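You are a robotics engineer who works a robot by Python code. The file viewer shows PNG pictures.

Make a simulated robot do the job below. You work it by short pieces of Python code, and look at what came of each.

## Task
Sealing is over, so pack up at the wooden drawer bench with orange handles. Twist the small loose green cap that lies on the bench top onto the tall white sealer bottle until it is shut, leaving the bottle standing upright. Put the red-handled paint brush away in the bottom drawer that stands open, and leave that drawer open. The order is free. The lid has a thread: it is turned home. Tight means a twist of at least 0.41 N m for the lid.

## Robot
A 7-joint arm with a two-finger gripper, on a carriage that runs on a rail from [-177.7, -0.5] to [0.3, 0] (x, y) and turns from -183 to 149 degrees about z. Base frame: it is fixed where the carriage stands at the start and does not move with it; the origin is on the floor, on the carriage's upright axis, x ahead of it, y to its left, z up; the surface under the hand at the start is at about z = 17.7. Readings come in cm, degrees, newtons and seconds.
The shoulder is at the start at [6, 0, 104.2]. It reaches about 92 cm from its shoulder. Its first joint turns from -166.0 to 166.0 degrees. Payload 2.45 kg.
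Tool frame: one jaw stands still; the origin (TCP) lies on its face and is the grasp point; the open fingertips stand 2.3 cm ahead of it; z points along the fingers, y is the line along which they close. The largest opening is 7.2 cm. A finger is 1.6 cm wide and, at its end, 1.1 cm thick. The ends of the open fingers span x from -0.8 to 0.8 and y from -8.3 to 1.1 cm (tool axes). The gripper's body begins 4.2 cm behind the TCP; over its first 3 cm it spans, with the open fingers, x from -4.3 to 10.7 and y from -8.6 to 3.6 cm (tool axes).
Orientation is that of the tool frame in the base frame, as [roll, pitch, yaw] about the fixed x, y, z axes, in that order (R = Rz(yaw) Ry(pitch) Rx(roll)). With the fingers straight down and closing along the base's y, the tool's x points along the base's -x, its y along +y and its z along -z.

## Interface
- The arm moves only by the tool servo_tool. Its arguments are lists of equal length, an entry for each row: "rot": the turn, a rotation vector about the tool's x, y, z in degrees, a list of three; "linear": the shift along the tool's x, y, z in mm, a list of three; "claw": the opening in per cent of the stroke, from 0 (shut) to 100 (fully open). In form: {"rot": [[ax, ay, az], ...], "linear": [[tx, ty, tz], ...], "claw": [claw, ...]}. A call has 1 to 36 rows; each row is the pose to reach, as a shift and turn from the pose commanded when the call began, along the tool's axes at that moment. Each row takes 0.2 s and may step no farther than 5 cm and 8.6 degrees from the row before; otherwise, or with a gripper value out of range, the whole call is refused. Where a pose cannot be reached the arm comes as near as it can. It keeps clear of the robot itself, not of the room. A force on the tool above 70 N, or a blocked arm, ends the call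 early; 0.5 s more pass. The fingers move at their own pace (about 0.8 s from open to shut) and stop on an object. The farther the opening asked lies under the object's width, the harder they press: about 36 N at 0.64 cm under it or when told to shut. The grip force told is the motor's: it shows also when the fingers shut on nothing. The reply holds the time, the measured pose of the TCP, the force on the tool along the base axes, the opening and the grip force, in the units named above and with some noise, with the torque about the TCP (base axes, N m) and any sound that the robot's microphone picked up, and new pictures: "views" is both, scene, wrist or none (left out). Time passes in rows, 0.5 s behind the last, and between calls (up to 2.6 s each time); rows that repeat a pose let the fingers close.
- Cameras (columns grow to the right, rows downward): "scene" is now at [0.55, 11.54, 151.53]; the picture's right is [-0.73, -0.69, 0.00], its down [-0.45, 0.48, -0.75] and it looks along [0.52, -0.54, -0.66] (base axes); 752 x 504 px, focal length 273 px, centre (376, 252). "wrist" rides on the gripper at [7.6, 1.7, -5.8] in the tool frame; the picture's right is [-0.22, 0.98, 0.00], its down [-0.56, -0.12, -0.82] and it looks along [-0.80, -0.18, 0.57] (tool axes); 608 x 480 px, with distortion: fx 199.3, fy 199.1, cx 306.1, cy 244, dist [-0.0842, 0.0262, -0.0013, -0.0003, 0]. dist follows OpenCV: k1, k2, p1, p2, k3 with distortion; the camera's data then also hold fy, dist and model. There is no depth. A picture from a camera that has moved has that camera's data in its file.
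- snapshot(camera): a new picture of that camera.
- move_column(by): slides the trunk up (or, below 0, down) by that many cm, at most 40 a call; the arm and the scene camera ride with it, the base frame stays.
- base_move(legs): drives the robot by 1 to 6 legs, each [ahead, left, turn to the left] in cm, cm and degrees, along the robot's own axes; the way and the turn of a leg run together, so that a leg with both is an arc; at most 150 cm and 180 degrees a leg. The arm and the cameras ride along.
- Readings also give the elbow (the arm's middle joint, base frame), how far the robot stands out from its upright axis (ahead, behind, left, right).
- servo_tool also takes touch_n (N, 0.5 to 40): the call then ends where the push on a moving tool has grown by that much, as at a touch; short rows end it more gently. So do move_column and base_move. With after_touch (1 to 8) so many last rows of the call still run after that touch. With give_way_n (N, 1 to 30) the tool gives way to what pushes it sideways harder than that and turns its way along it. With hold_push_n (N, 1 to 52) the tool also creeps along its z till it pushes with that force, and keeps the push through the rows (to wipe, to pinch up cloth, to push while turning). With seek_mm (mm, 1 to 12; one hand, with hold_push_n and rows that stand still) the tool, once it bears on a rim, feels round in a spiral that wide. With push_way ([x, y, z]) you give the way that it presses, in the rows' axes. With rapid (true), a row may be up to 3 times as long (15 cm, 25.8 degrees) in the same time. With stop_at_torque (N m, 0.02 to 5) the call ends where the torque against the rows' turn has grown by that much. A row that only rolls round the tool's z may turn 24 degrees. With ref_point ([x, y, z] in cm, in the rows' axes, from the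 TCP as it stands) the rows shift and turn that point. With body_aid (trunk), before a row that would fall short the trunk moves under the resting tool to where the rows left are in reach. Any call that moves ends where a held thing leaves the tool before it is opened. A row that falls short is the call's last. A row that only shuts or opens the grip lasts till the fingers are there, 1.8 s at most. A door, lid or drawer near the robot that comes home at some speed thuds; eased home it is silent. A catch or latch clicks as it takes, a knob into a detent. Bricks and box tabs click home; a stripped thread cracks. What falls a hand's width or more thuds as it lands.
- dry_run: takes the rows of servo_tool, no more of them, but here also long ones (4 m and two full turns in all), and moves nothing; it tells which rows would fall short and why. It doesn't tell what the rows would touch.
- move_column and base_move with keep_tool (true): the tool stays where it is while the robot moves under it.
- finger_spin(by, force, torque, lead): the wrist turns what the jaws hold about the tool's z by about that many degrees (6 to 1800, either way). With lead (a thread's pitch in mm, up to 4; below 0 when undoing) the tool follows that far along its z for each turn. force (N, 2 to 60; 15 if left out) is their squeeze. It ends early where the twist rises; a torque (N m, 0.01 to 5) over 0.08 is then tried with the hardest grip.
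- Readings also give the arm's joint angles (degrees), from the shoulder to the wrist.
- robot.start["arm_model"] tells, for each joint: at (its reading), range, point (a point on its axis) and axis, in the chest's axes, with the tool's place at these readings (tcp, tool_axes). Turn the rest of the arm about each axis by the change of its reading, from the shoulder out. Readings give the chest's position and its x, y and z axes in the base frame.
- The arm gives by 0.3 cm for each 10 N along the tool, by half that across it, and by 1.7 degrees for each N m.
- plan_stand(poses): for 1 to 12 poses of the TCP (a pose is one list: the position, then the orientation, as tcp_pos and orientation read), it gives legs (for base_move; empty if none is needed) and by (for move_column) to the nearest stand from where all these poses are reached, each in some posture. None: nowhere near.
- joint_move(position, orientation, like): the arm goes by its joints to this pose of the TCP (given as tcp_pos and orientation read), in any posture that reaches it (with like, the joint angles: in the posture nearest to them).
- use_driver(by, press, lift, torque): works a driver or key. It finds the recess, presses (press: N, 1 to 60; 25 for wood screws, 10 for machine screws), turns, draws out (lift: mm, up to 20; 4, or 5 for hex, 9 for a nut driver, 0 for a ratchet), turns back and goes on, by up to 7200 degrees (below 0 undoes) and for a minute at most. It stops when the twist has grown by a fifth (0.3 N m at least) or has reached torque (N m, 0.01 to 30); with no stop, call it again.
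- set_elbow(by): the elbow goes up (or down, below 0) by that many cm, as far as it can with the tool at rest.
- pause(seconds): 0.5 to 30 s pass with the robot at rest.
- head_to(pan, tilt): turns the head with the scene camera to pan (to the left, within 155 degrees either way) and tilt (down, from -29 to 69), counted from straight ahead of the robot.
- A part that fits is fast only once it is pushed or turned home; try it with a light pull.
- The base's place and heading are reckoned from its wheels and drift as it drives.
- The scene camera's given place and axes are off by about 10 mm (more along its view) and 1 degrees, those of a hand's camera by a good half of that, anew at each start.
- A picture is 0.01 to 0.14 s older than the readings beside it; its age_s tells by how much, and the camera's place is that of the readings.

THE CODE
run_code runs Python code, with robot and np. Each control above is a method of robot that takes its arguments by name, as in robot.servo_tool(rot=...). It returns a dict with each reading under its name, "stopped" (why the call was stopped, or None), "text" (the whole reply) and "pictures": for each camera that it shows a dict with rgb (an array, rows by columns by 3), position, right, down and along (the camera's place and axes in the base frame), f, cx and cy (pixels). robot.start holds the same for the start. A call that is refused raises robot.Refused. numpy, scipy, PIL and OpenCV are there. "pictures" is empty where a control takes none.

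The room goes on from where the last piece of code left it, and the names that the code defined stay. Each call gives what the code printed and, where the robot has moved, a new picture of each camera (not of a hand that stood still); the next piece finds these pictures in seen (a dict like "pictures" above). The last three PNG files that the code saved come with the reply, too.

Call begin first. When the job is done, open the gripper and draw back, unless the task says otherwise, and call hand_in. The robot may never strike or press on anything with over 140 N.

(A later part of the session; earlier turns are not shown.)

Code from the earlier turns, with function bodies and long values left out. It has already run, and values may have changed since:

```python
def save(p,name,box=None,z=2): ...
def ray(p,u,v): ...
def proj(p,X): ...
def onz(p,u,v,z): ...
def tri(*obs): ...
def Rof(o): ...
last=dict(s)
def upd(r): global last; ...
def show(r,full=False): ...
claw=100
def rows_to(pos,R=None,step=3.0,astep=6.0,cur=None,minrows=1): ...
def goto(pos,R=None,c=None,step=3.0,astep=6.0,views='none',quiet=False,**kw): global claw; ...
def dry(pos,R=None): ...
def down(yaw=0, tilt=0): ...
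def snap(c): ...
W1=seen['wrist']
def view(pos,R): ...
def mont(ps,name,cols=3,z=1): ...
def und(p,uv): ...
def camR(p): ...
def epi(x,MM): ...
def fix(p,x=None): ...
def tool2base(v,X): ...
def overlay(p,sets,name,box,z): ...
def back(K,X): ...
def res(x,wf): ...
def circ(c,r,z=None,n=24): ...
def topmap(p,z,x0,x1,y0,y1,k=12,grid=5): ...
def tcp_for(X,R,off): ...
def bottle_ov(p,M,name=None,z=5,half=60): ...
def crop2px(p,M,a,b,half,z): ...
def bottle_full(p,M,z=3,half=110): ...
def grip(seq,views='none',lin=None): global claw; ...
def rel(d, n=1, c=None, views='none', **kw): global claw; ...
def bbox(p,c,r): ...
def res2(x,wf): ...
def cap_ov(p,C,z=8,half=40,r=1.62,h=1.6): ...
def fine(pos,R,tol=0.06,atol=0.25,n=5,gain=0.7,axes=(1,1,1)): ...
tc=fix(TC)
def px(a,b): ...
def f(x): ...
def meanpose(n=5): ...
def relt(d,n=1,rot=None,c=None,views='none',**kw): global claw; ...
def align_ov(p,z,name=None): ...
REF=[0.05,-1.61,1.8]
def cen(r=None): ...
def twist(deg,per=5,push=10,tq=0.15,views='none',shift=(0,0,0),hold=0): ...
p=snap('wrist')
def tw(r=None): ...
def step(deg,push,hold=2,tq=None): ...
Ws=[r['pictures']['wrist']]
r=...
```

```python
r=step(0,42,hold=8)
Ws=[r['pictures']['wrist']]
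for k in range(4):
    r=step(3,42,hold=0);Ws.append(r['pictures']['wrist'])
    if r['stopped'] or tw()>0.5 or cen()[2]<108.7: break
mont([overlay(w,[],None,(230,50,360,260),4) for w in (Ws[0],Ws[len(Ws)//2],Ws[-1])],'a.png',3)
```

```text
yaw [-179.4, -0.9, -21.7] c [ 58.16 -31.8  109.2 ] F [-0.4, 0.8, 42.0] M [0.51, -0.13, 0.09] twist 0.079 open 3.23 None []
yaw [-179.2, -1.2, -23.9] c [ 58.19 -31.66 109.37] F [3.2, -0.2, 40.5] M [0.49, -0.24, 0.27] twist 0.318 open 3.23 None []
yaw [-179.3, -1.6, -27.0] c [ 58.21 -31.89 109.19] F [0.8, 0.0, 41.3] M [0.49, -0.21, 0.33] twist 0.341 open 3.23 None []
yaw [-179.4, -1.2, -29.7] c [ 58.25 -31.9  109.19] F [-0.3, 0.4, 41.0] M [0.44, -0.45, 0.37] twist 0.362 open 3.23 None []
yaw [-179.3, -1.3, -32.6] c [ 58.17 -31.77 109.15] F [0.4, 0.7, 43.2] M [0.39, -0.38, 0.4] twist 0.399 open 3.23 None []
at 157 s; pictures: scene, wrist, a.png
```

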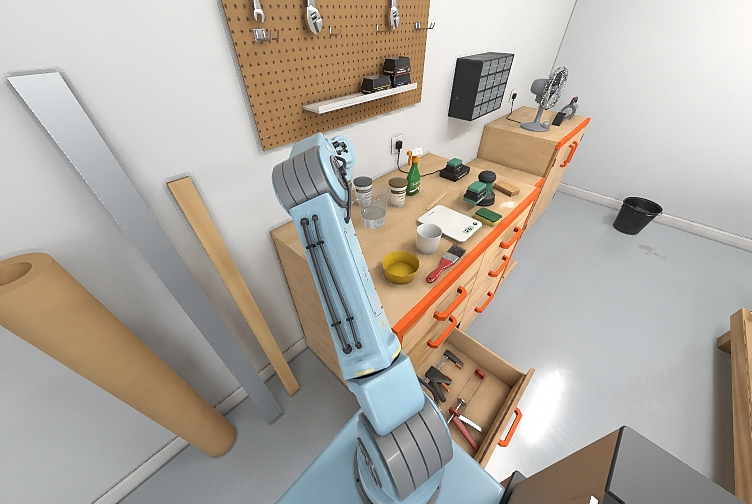

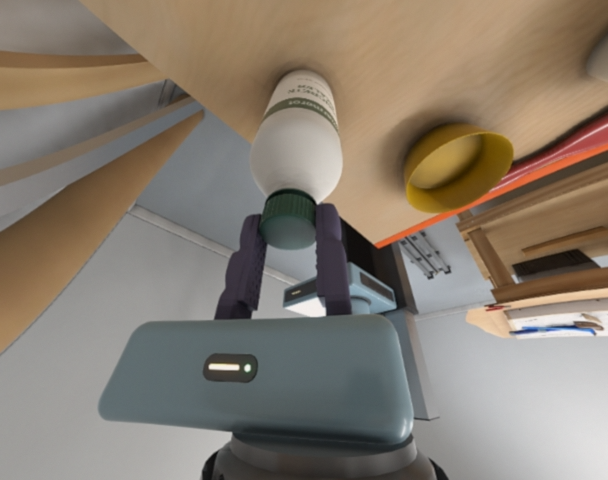

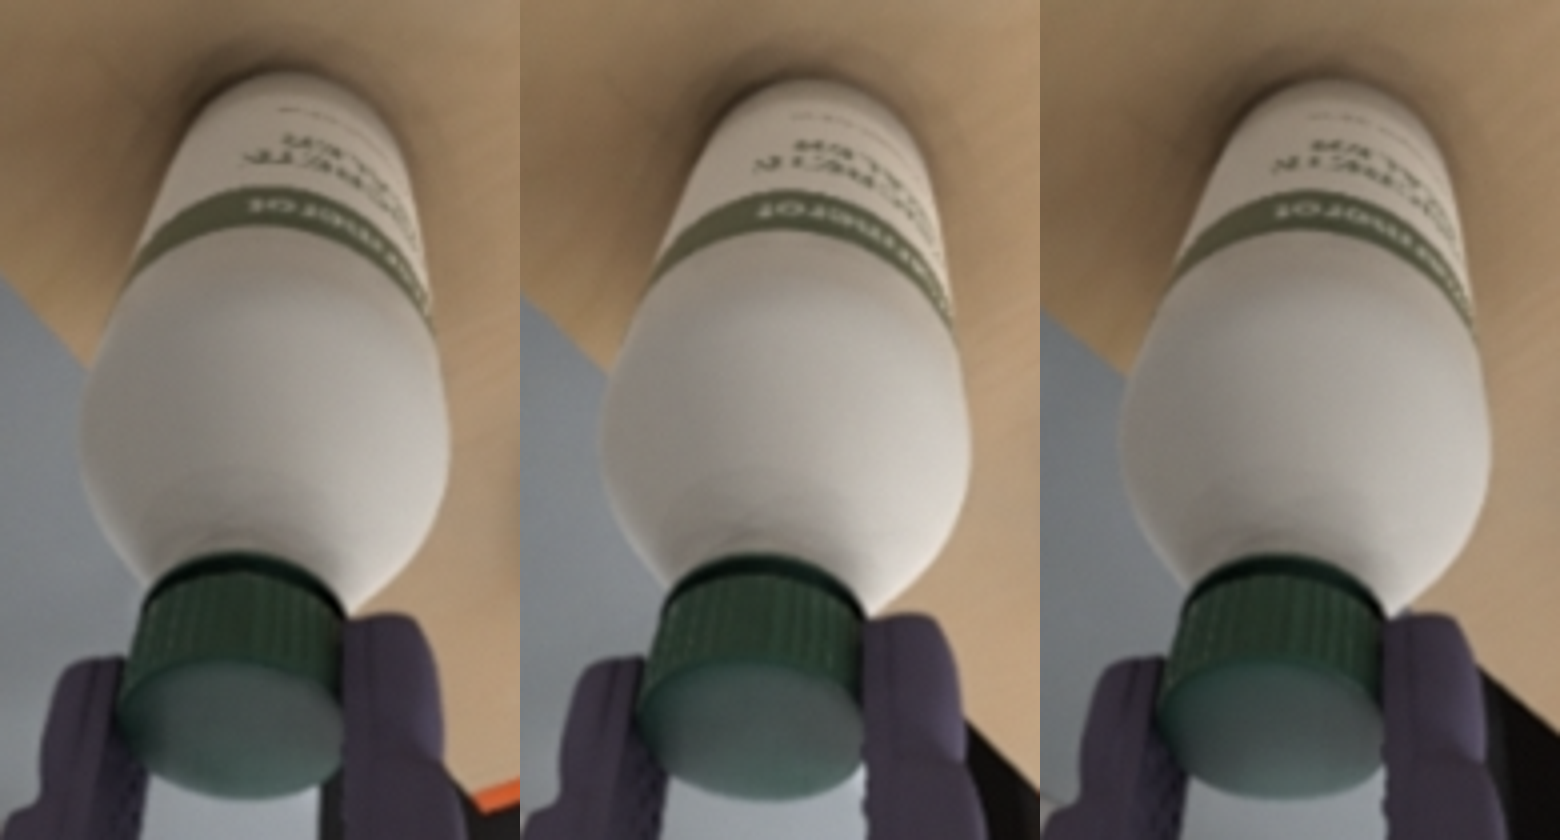

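```python
r=step(0,52,hold=6)
Ws=[r['pictures']['wrist']]
for k in range(6):
    r=step(3,52,hold=0);Ws.append(r['pictures']['wrist'])
    if r['stopped'] or tw()>0.56 or cen()[2]<108.7: break
mont([overlay(w,[],None,(230,50,360,260),4) for w in (Ws[0],Ws[len(Ws)//2],Ws[-1])],'a.png',3)
print(r['text'])
```

```text
yaw [-179.1, -1.5, -33.4] c [ 58.19 -31.68 109.12] F [1.1, 0.2, 50.7] M [0.54, -0.49, 0.1] twist 0.112 open 3.23 None []
yaw [-178.8, -1.5, -36.0] c [ 58.16 -31.71 109.04] F [0.0, 0.5, 50.6] M [0.5, -0.57, 0.35] twist 0.345 open 3.23 None []
yaw [-179.0, -1.9, -38.8] c [ 58.16 -31.65 108.87] F [1.6, 0.1, 48.9] M [0.44, -0.44, 0.36] twist 0.378 open 3.23 None []
yaw [-179.0, -1.7, -42.0] c [ 58.25 -31.77 108.56] F [0.4, 0.4, 45.0] M [0.41, -0.4, 0.4] twist 0.400 open 3.23 None []
time: 160.7
tcp_pos: [57.08, -32.92, 110.33]
orientation: [-179.0, -1.7, -42.0]
ft_force: [0.4, 0.4, 45.0]
moment: [0.41, -0.4, 0.4]
opening: 3.23
grip_force: 35.7
joint angles: [13.6, 45.2, -36.2, 74.3, 5.2, 80.0, 147.6]
elbow: [35.45, -9.51, 136.78]
joints allow a turn about the tool's z of: [100.0, -360.0]
trunk travel left (down, up): [-58.6, 0.4]
robot x, y, heading: [0.12, 0.28, 0.1]
stands out: [63.8, 198.8, 21.9, 42.2]
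chest position: [-0.31, 0.09, 110.33]
chest axes: [[1.0, 0.0, 0.0022], [0.0, 1.0, -0.0012], [-0.0022, 0.0012, 1.0]]
head pan, tilt: [-46.5, 41.4]
at 161 s; pictures: scene, wrist, a.png
```

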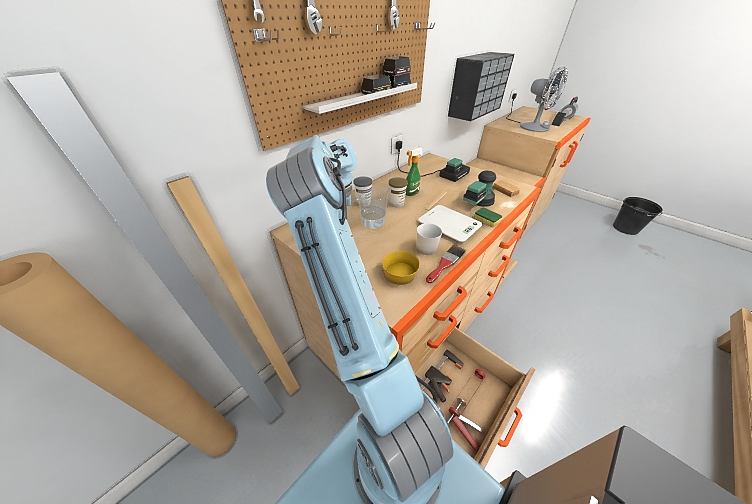

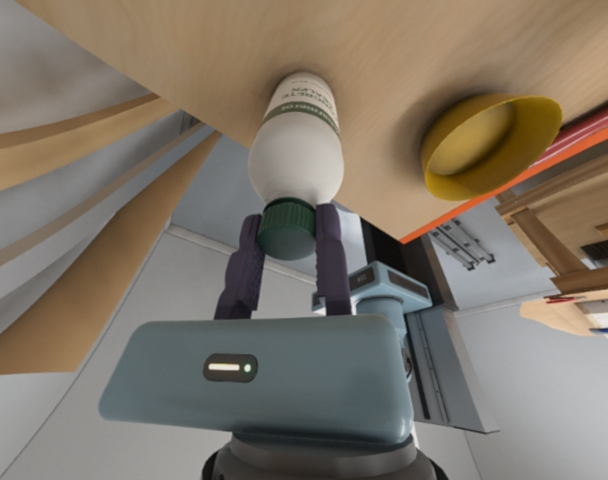

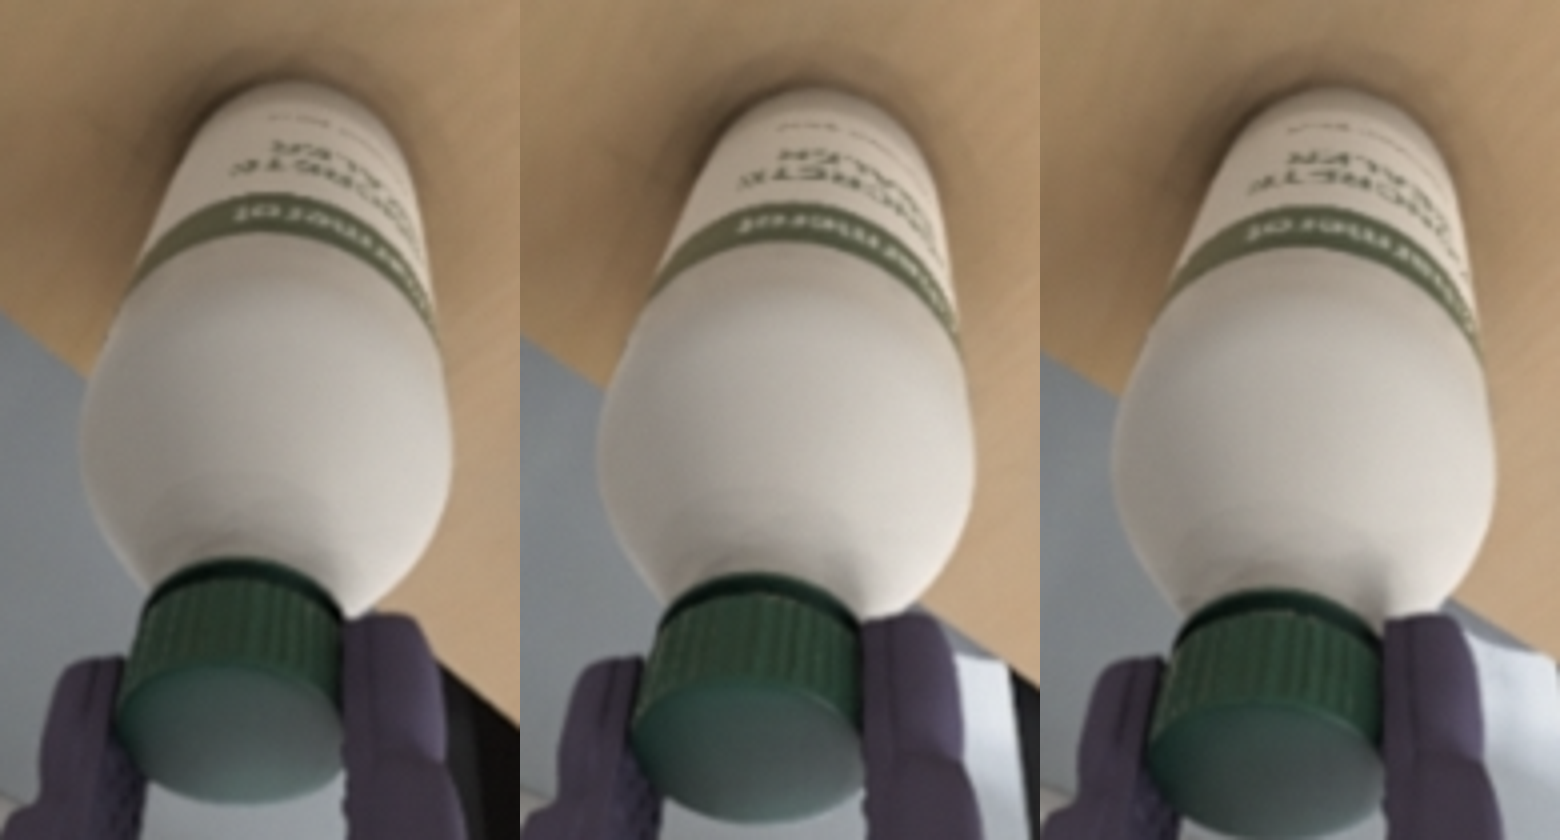

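```python
r=step(0,15,hold=6)
r=step(0,2,hold=8)
r=grip([40,46,52,60,70])
r=relt([0,0.5,0],2)
r=relt([0,0,-4],4,views='wrist')
mont([overlay(r['pictures']['wrist'],[],None,(220,30,370,240),5)],'a.png',1)
```

```text
yaw [-179.2, -1.1, -42.5] c [ 58.29 -31.74 108.56] F [1.0, 1.5, 17.4] M [0.28, -0.53, 0.11] twist 0.104 open 3.23 None []
yaw [-179.6, -0.6, -42.7] c [ 58.24 -31.74 108.33] F [0.4, 0.5, 2.3] M [0.2, -0.4, 0.05] twist 0.049 open 3.23 None []
t 166.2 pos [57.07, -32.93, 110.13] ori [179.7, -0.4, -42.7] F [-0.7, -1.3, -0.1] M [0.02, 0.0, -0.02] open 5.01 grip 0.1 stop None
   J [13.0, 45.7, -37.0, 73.5, 3.6, 81.8, 148.3] elbow [35.99, -9.21, 136.75]
   >> mean force: [-0.07, -0.13, 0.59]
   >> joints allow a turn about the tool's z of: [100.0, -360.0]
t 167.0 pos [56.74, -33.29, 110.13] ori [179.7, -0.4, -42.7] F [1.1, 0.2, 0.8] M [0.01, 0.03, -0.02] open 5.01 grip 0.0 stop None
   J [13.4, 45.6, -37.0, 73.8, 3.7, 81.5, 147.9] elbow [35.71, -9.52, 136.4]
   >> joints allow a turn about the tool's z of: [100.0, -360.0]
t 168.2 pos [56.64, -33.15, 114.09] ori [179.7, -0.4, -42.7] F [0.5, 0.0, 0.1] M [0.0, 0.03, 0.0] open 5.01 grip 0.0 stop None
   J [13.5, 43.6, -37.9, 70.2, -0.1, 88.2, 146.6] elbow [34.83, -9.43, 137.85]
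   >> joints allow a turn about the tool's z of: [90.0, -350.0]
at 168 s; pictures: scene, wrist, a.png
```

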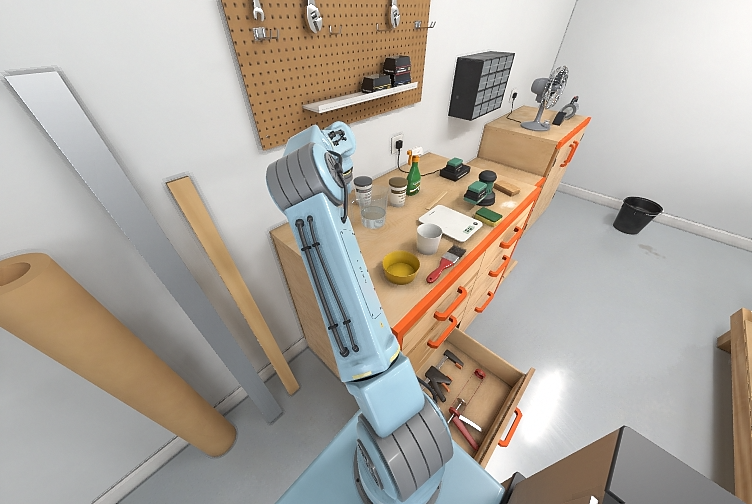

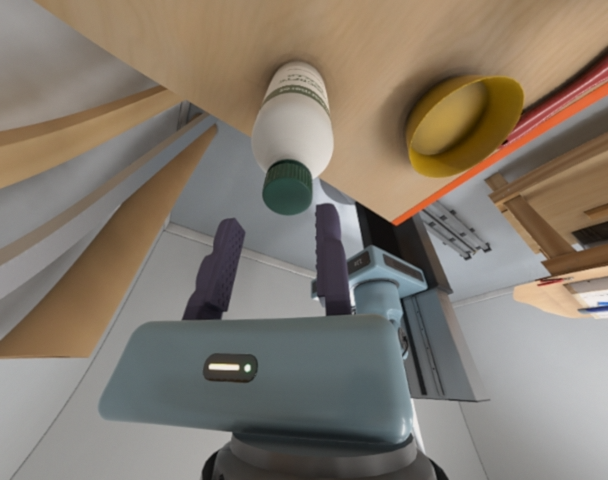

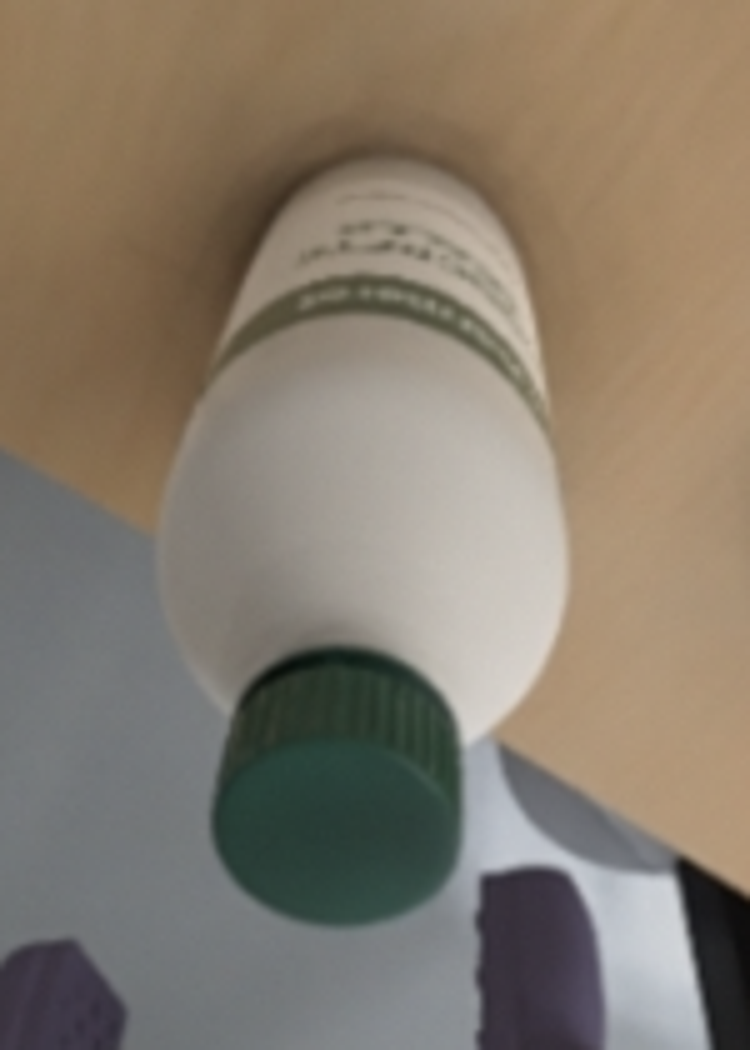

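```python
goto([56,-33,122],None,step=3,quiet=True)
for y in (-150,-75,0): goto([50,-35,122],down(y),astep=8,quiet=True)
show(last)
goto([25,-42,118],down(0,-20),quiet=True)
pa=view([8,-50,105],down(0,-30))
save(pa,'a.png',None,2)
```

```text
t 176.6 pos [49.97, -34.95, 122.09] ori [179.6, 0.0, -179.9] F [0.4, 0.6, -0.5] M [0.01, 0.01, 0.02] open 5.01 grip 0.1 stop None
   J [45.2, 30.7, 11.4, 71.9, -33.5, 93.3, -62.2] elbow [23.42, -16.29, 143.28]
   >> joints allow a turn about the tool's z of: [330.0, -120.0]
20 [8.05, -49.93, 105.05] [180.0, -30.0, -179.7] [74.2, 34.5, -4.6, 102.1, -50.7, 64.6, -73.8]
at 181 s; pictures: scene, wrist, a.png
```

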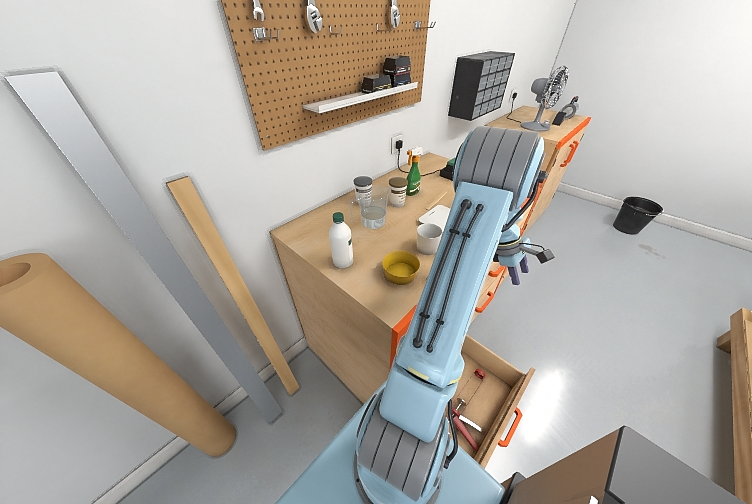

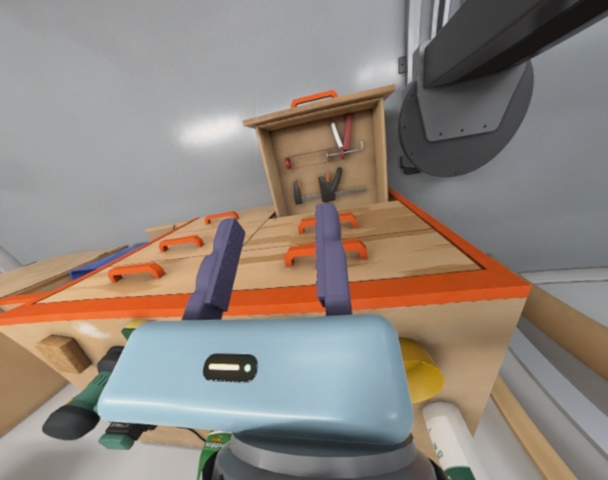

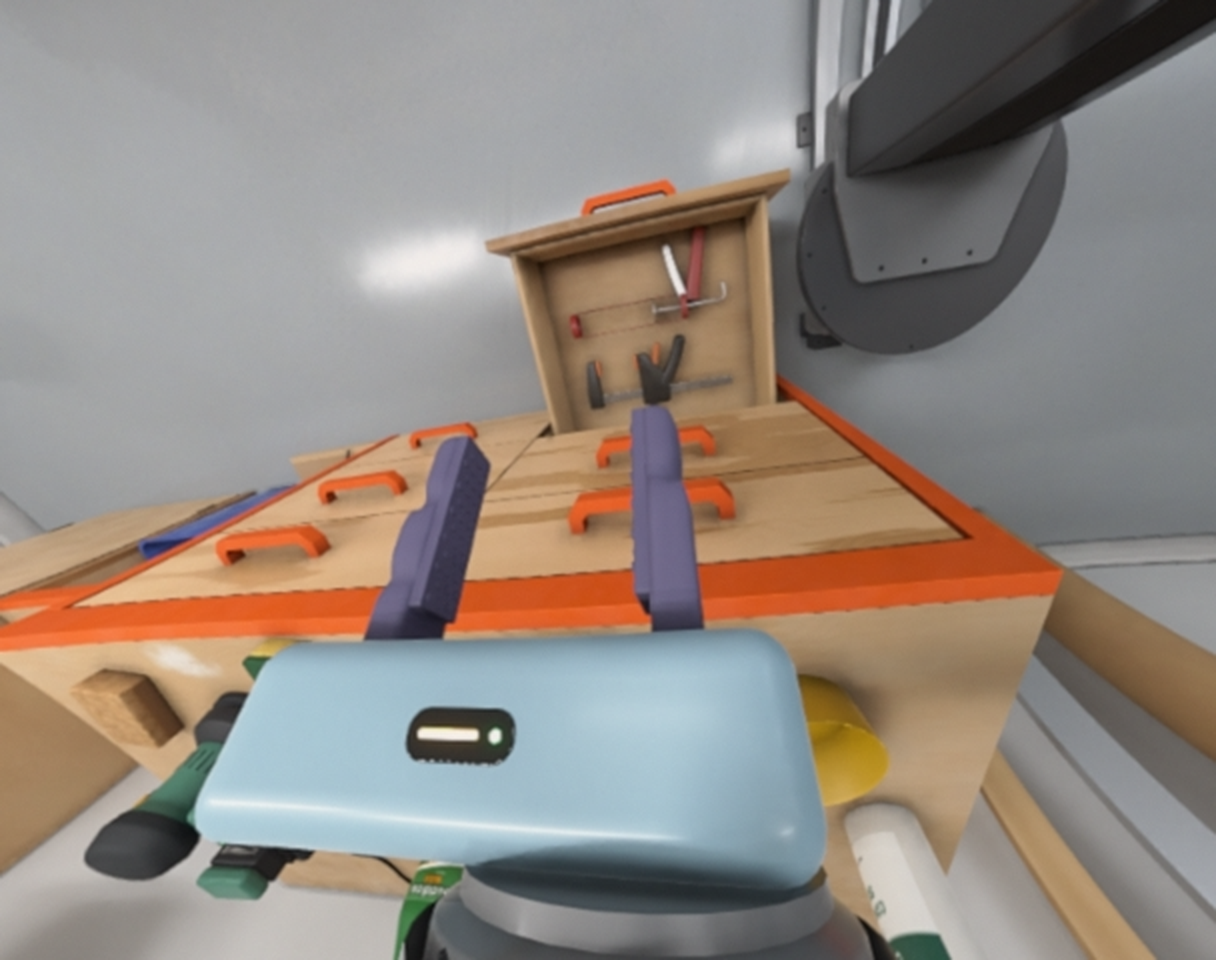

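```python
r=goto([-2,-50,103],down(0,-10))
r=upd(robot.move_column(by=-30,touch_n=10));show(r);print(r['stands out'])
pb=view([-2,-50,68],down(0,-15))
save(pb,'a.png',None,2)
```

```text
t 182.5 pos [-1.96, -50.0, 102.97] ori [-179.7, -10.1, -179.9] F [0.6, 0.3, 0.6] M [-0.02, 0.0, -0.01] open 5.01 grip 0.0 stop None
   J [98.9, 33.4, 4.9, 104.1, -31.8, 50.1, -94.2] elbow [2.39, -25.44, 142.13]
   >> joints allow a turn about the tool's z of: [360.0, -90.0]
t 201.7 pos [-1.84, -50.02, 72.96] ori [-179.8, -10.2, 180.0] F [0.2, -0.8, 0.3] M [0.02, 0.01, -0.02] open 5.01 grip 0.1 stop None
   J [99.4, 33.6, 5.5, 104.2, -32.5, 49.9, -93.4] elbow [2.52, -25.38, 112.46]
[21.8, 198.8, 21.8, 57.9]
21 [-2.11, -49.85, 68.06] [179.9, -14.6, 179.8] [94.3, 38.5, 0.4, 106.4, -36.4, 42.9, -84.4]
at 203 s; pictures: scene, wrist, a.png
```

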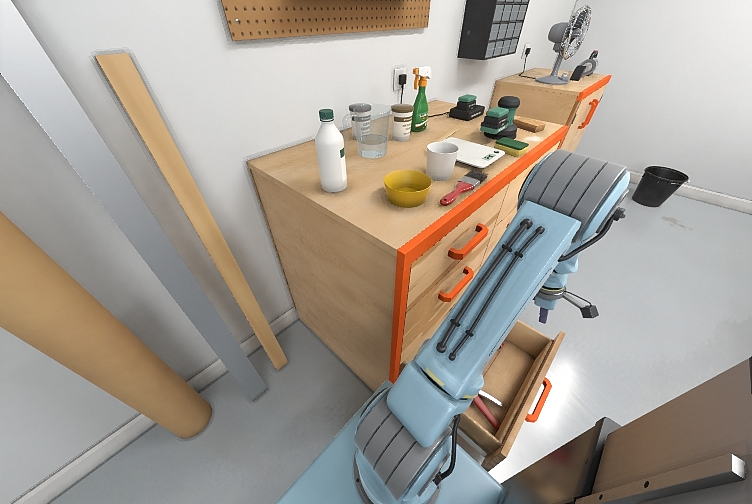

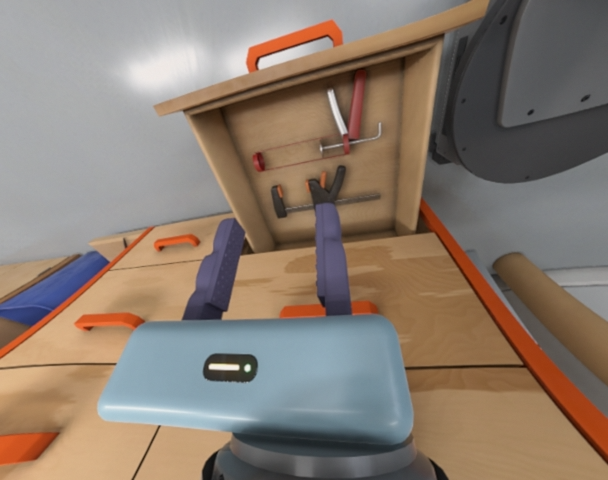

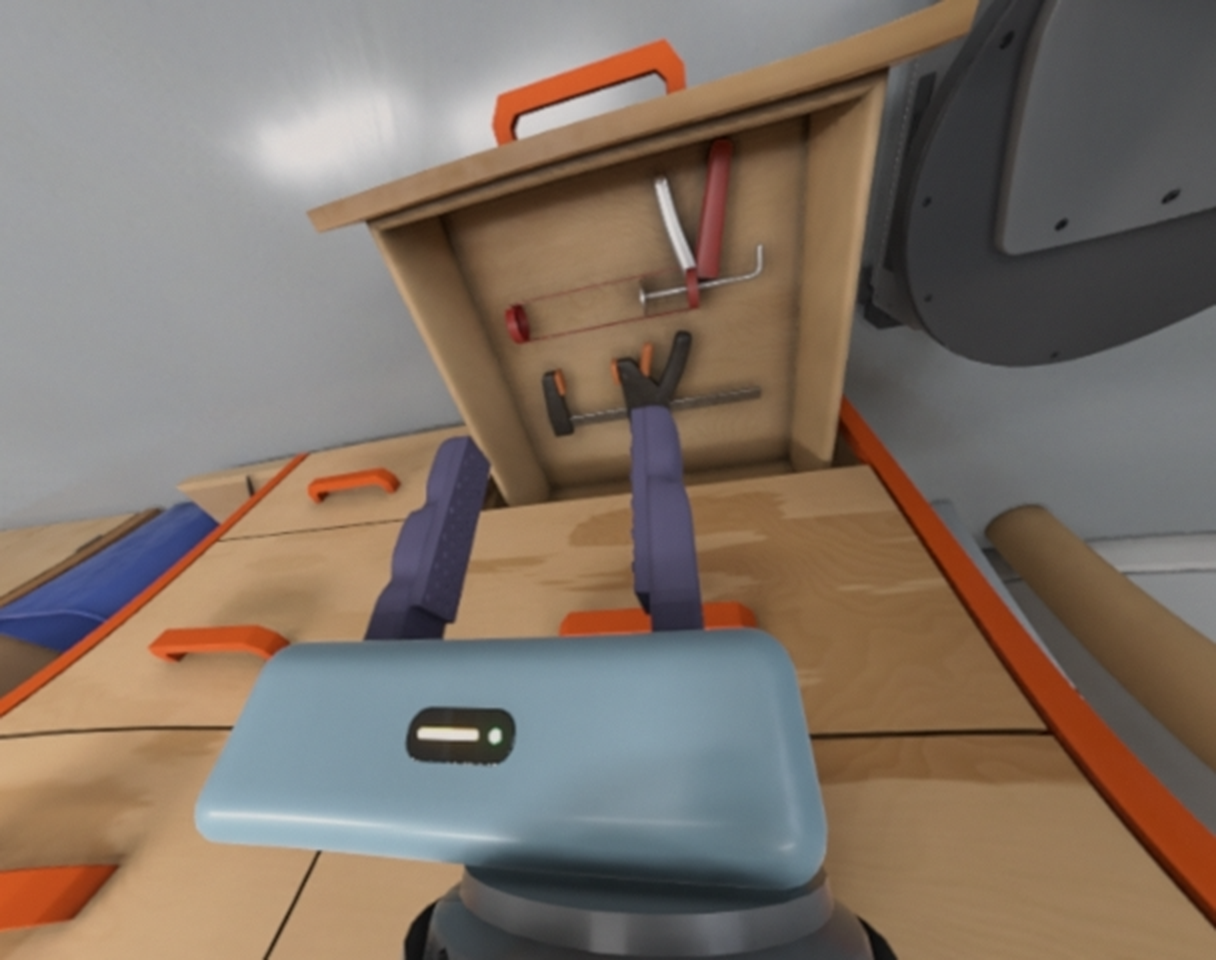

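```python
pc=view([2,-62,58],down(20,-20))
pd=view([2,-42,56],down(-25,-20))
save(pc,'a.png',(100,0,500,300),3);save(pd,'b.png',(100,0,500,300),3)
mont([topmap(fix(p),17.7,-20,35,-85,-20,10) for p in (pb,pc,pd)],'c.png',3)
```

```text
22 [2.02, -62.4, 58.09] [179.8, -20.1, -160.1] [88.3, 59.4, 0.1, 81.7, -44.2, 43.2, -93.0]
23 [1.87, -41.92, 56.05] [-179.6, -20.0, 155.2] [78.8, 50.6, -12.0, 117.2, -28.9, 27.1, -48.3]
at 208 s; pictures: scene, wrist, a.png, b.png, c.png
```

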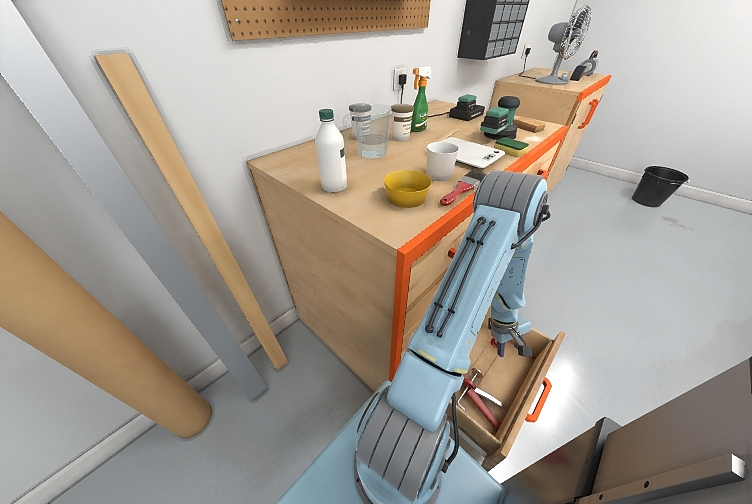

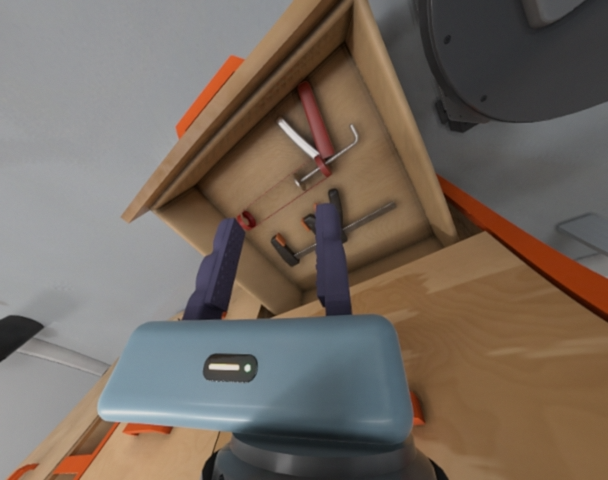

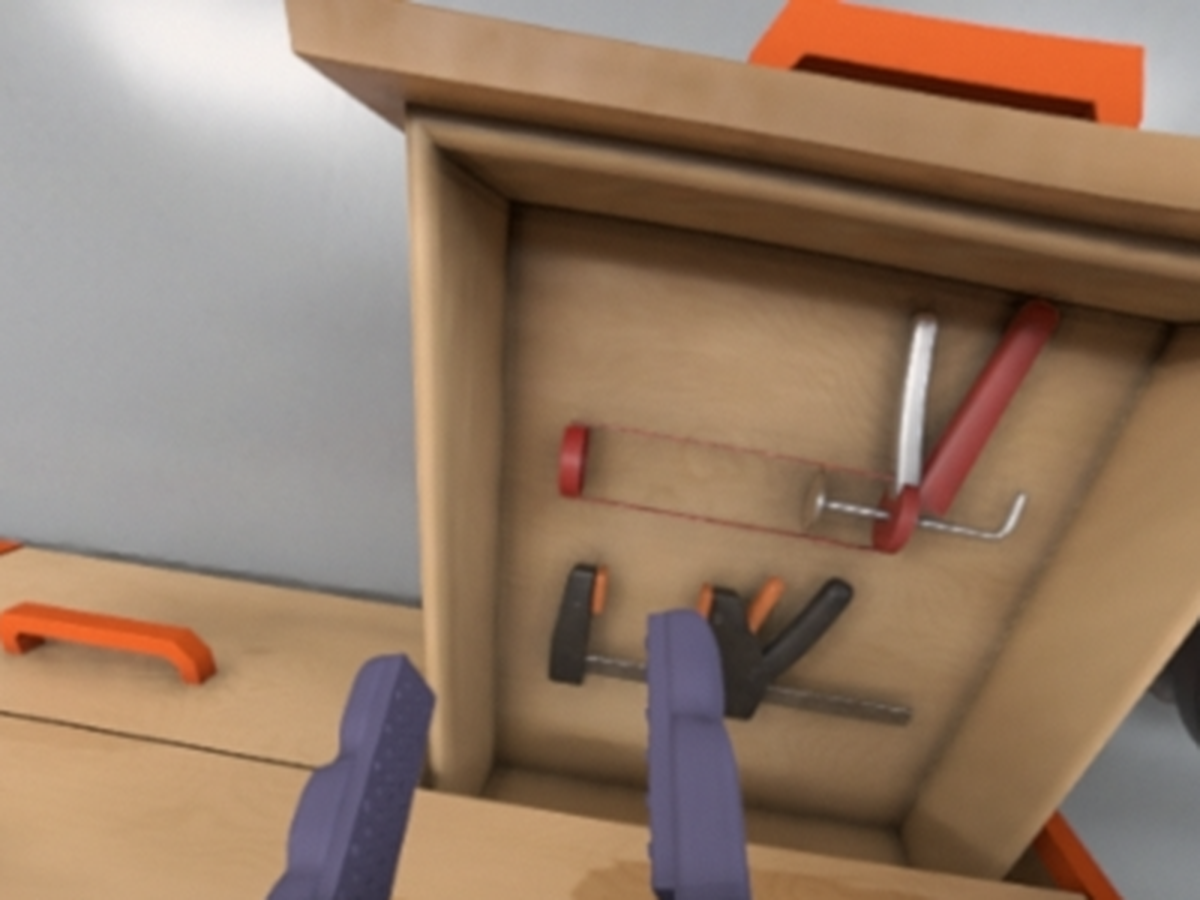

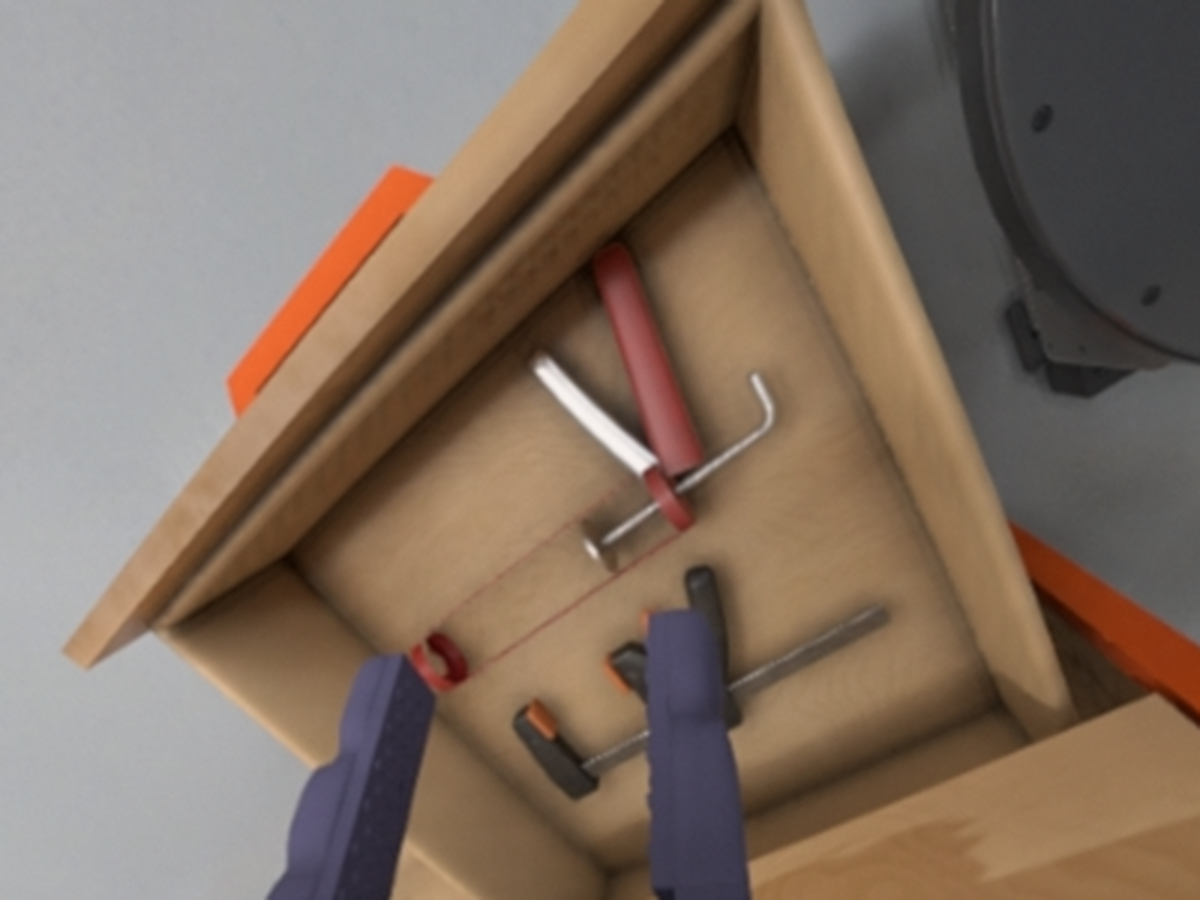

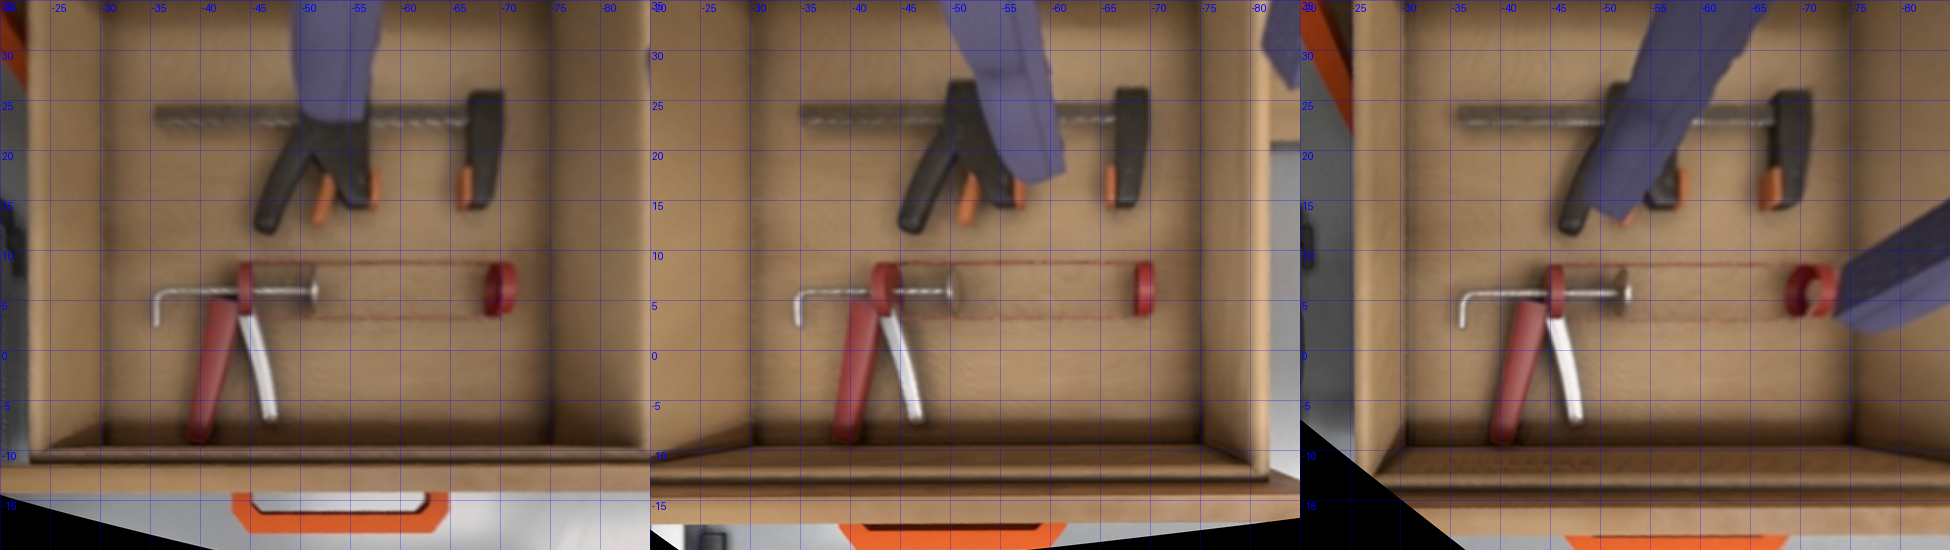

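```python
def c3(p,a,b): return (fix(p),100+a/3-0.5,b/3-0.5)
print('box top outer corner',tri(c3(pc,407,115),c3(pd,152,627),(fix(pb),184,111.5)))
print('floor corner',tri(c3(pc,510,203),c3(pd,288,556),(fix(pb),220.5,108)))
print('panel top inner corner',tri(c3(pc,297,52),c3(pd,88,667),(fix(pb),159,116)))
print('gun end',tri(c3(pc,573,460),c3(pd,440,662),(fix(pb),258.5,162)))
print('handle mid drawer',tri((fix(pa),299.5,224),(fix(W1),252,98)),tri((fix(pa),286,254),(fix(W1),241,122)))
print(robot.plan_stand(poses=[[-4,-69.8,39,180,0,180],[-4,-69.8,62,180,0,180]])['text'])
print(robot.plan_stand(poses=[[-3,-58,20.5,180,0,90]])['text'])
```

```text
box top outer corner (array([-10.33, -76.26,  31.82]), array([0.14, 0.1 , 0.12]))
floor corner (array([ -9.27, -75.21,  17.14]), array([0.08, 0.11, 0.14]))
panel top inner corner (array([-10.81, -79.12,  35.39]), array([0.08, 0.1 , 0.07]))
gun end (array([  5.39, -69.03,  20.41]), array([0.07, 0.08, 0.08]))
handle mid drawer (array([ 21.32, -60.17,  61.48]), array([0.05, 0.05])) (array([ 22.11, -60.78,  78.06]), array([0.03, 0.03]))
legs: [[0.0, 0.0, -60.0]]
by: -10.0
legs: [[0.0, 0.0, -30.0]]
by: -20.0
at 208 s; pictures: scene, wrist
```

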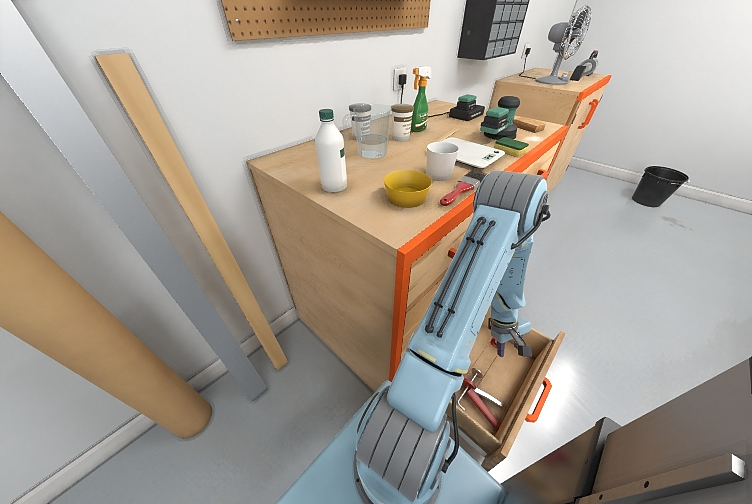

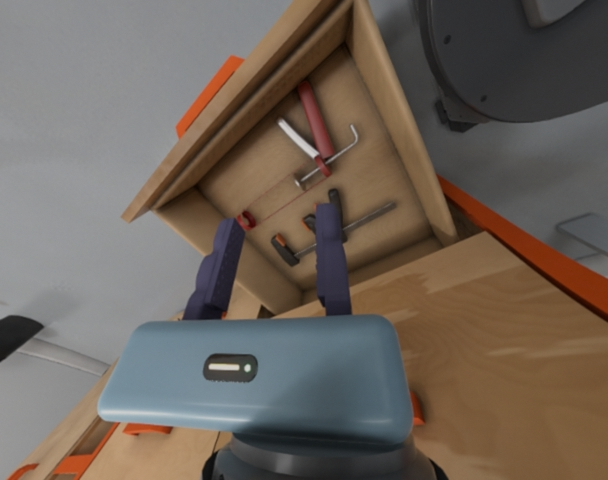

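```python
goto([-2,-50,75],down(0,0),quiet=True)
r=upd(robot.move_column(by=29.5));show(r)
goto([5,-48,118],down(0,0),quiet=True)
r=upd(robot.base_move(legs=[[0,0,-60]],keep_tool=True));show(r,True)
```

```text
t 213.5 pos [-1.88, -49.93, 104.06] ori [179.7, 0.1, 179.8] F [-0.6, 0.0, 0.2] M [-0.01, 0.03, 0.01] open 5.01 grip 0.1 stop None
   J [110.3, 33.0, 15.9, 102.1, -26.2, 54.6, -102.9] elbow [-1.76, -23.86, 141.71]
time: 223.9
tcp_pos: [5.39, -48.11, 118.17]
orientation: [-179.8, 0.0, -179.4]
ft_force: [0.1, 0.2, -0.3]
moment: [0.01, 0.02, 0.0]
opening: 5.01
grip_force: 0.1
joint angles: [62.5, 16.3, 43.1, 106.0, -33.1, 73.3, -95.0]
elbow: [-2.05, -18.36, 148.02]
trunk travel left (down, up): [-58.1, 0.9]
robot x, y, heading: [0.19, 0.09, -59.5]
stands out: [52.0, 111.4, 24.5, 177.4]
chest position: [-0.07, -0.01, 109.81]
chest axes: [[0.5101, -0.8601, -0.0001], [0.8601, 0.5101, 0.0], [0.0, -0.0001, 1.0]]
head pan, tilt: [-46.5, 41.4]
at 224 s; pictures: scene, wrist
```

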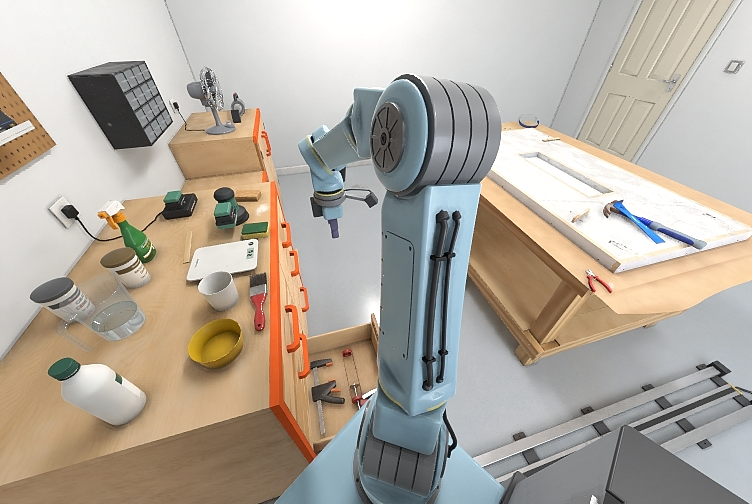

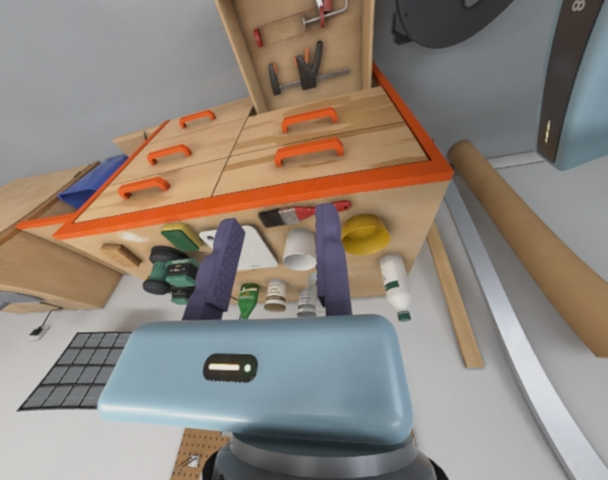

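```python
goto([35,-42,122],down(0),quiet=True)
CT_=np.array([58.2,-31.7,110.05])
pa=view(tcp_for([58.2,-31.7,117],down(0),[0,-2.3,0]),down(0))
pb=view(tcp_for([58.2,-31.7,115],down(-50),[0,-2.3,0]),down(-50))
mont([cap_ov(p,CT_,half=50,z=7) for p in (pa,pb)],'a.png',2)
```

```text
24 [58.15, -29.44, 117.09] [179.7, -0.2, 180.0] [-14.9, 42.9, 41.5, 66.2, -56.2, 96.2, -35.5]
25 [60.01, -30.22, 115.1] [-179.8, 0.2, 130.1] [-20.0, 45.0, 33.1, 62.5, -51.6, 93.9, 12.0]
at 232 s; pictures: scene, wrist, a.png
```

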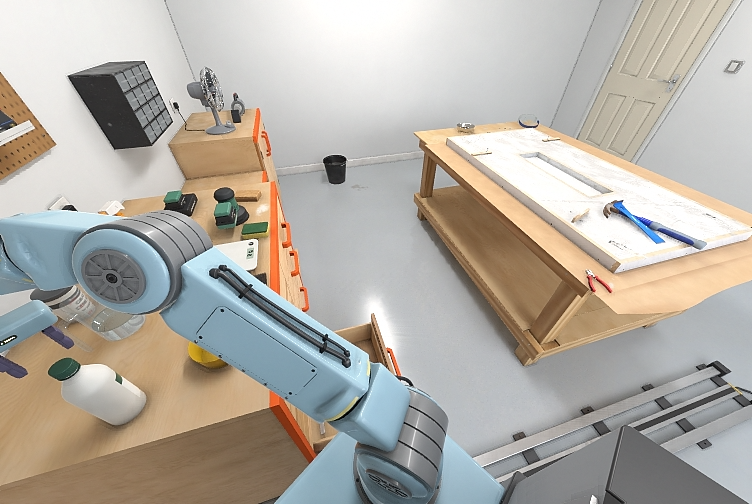

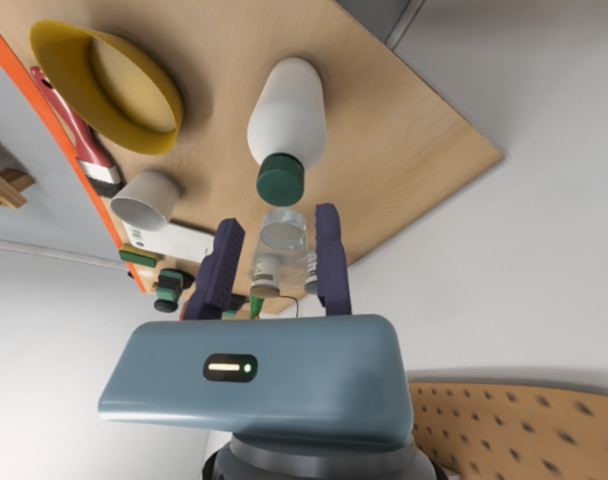

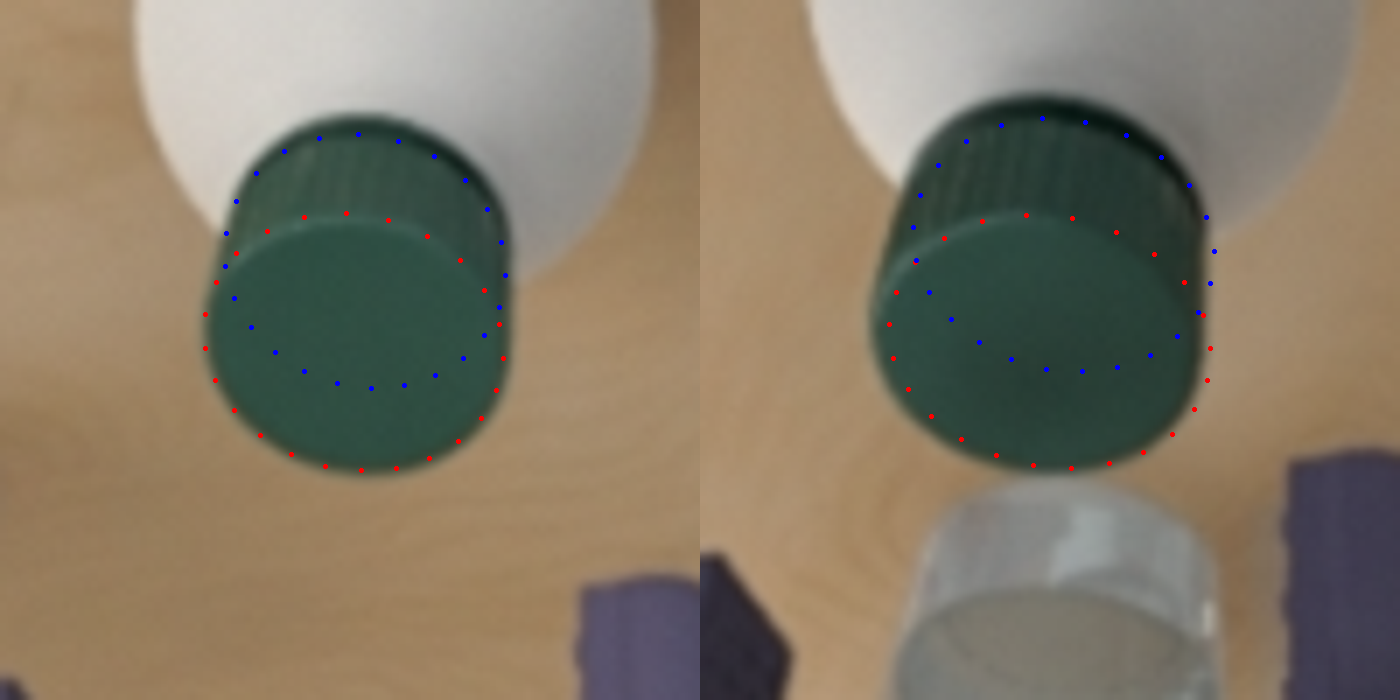

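```python
R0=down(5)
goto(tcp_for([58.2,-31.7,114],R0,[0,-2.2,0]),R0,quiet=True)
goto(tcp_for([58.2,-31.7,110.9],R0,[0,-2.2,0]),R0,step=0.6,touch_n=3)
fine(tcp_for([58.2,-31.7,110.85],R0,[0,-1.8,0]),R0,tol=0.1,atol=0.3,n=3)
p=snap('wrist')
def incap(p,c=(0,-1.61,0.8),z=7):
    return overlay(p,[(proj(tc,circ(c,1.63)),'red'),(proj(tc,circ(c,1.63,c[2]+1.55)),'blue')],None,(230,160,350,280),z)
mont([incap(p,(0,-1.8,0.8))],'a.png',1)
```

```text
t 236.2 pos [57.84, -29.61, 110.98] ori [179.8, 0.1, -175.6] F [1.1, -0.2, -0.3] M [0.03, 0.01, -0.02] open 5.01 grip 0.0 stop None
   J [-12.8, 45.7, 42.7, 74.1, -55.1, 85.0, -32.4] elbow [26.59, -25.78, 136.16]
   >> joints allow a turn about the tool's z of: [310.0, -140.0]
t 237.8 pos [58.14, -29.93, 110.91] ori [179.8, 0.6, -175.0] F [-0.9, -0.3, -0.5] M [0.01, -0.01, 0.0] open 5.01 grip 0.0 stop None
   J [-12.7, 46.0, 42.7, 73.6, -55.2, 84.6, -33.0] elbow [26.15, -26.17, 136.3]
   >> joints allow a turn about the tool's z of: [310.0, -140.0]
at 238 s; pictures: scene, wrist, a.png
```

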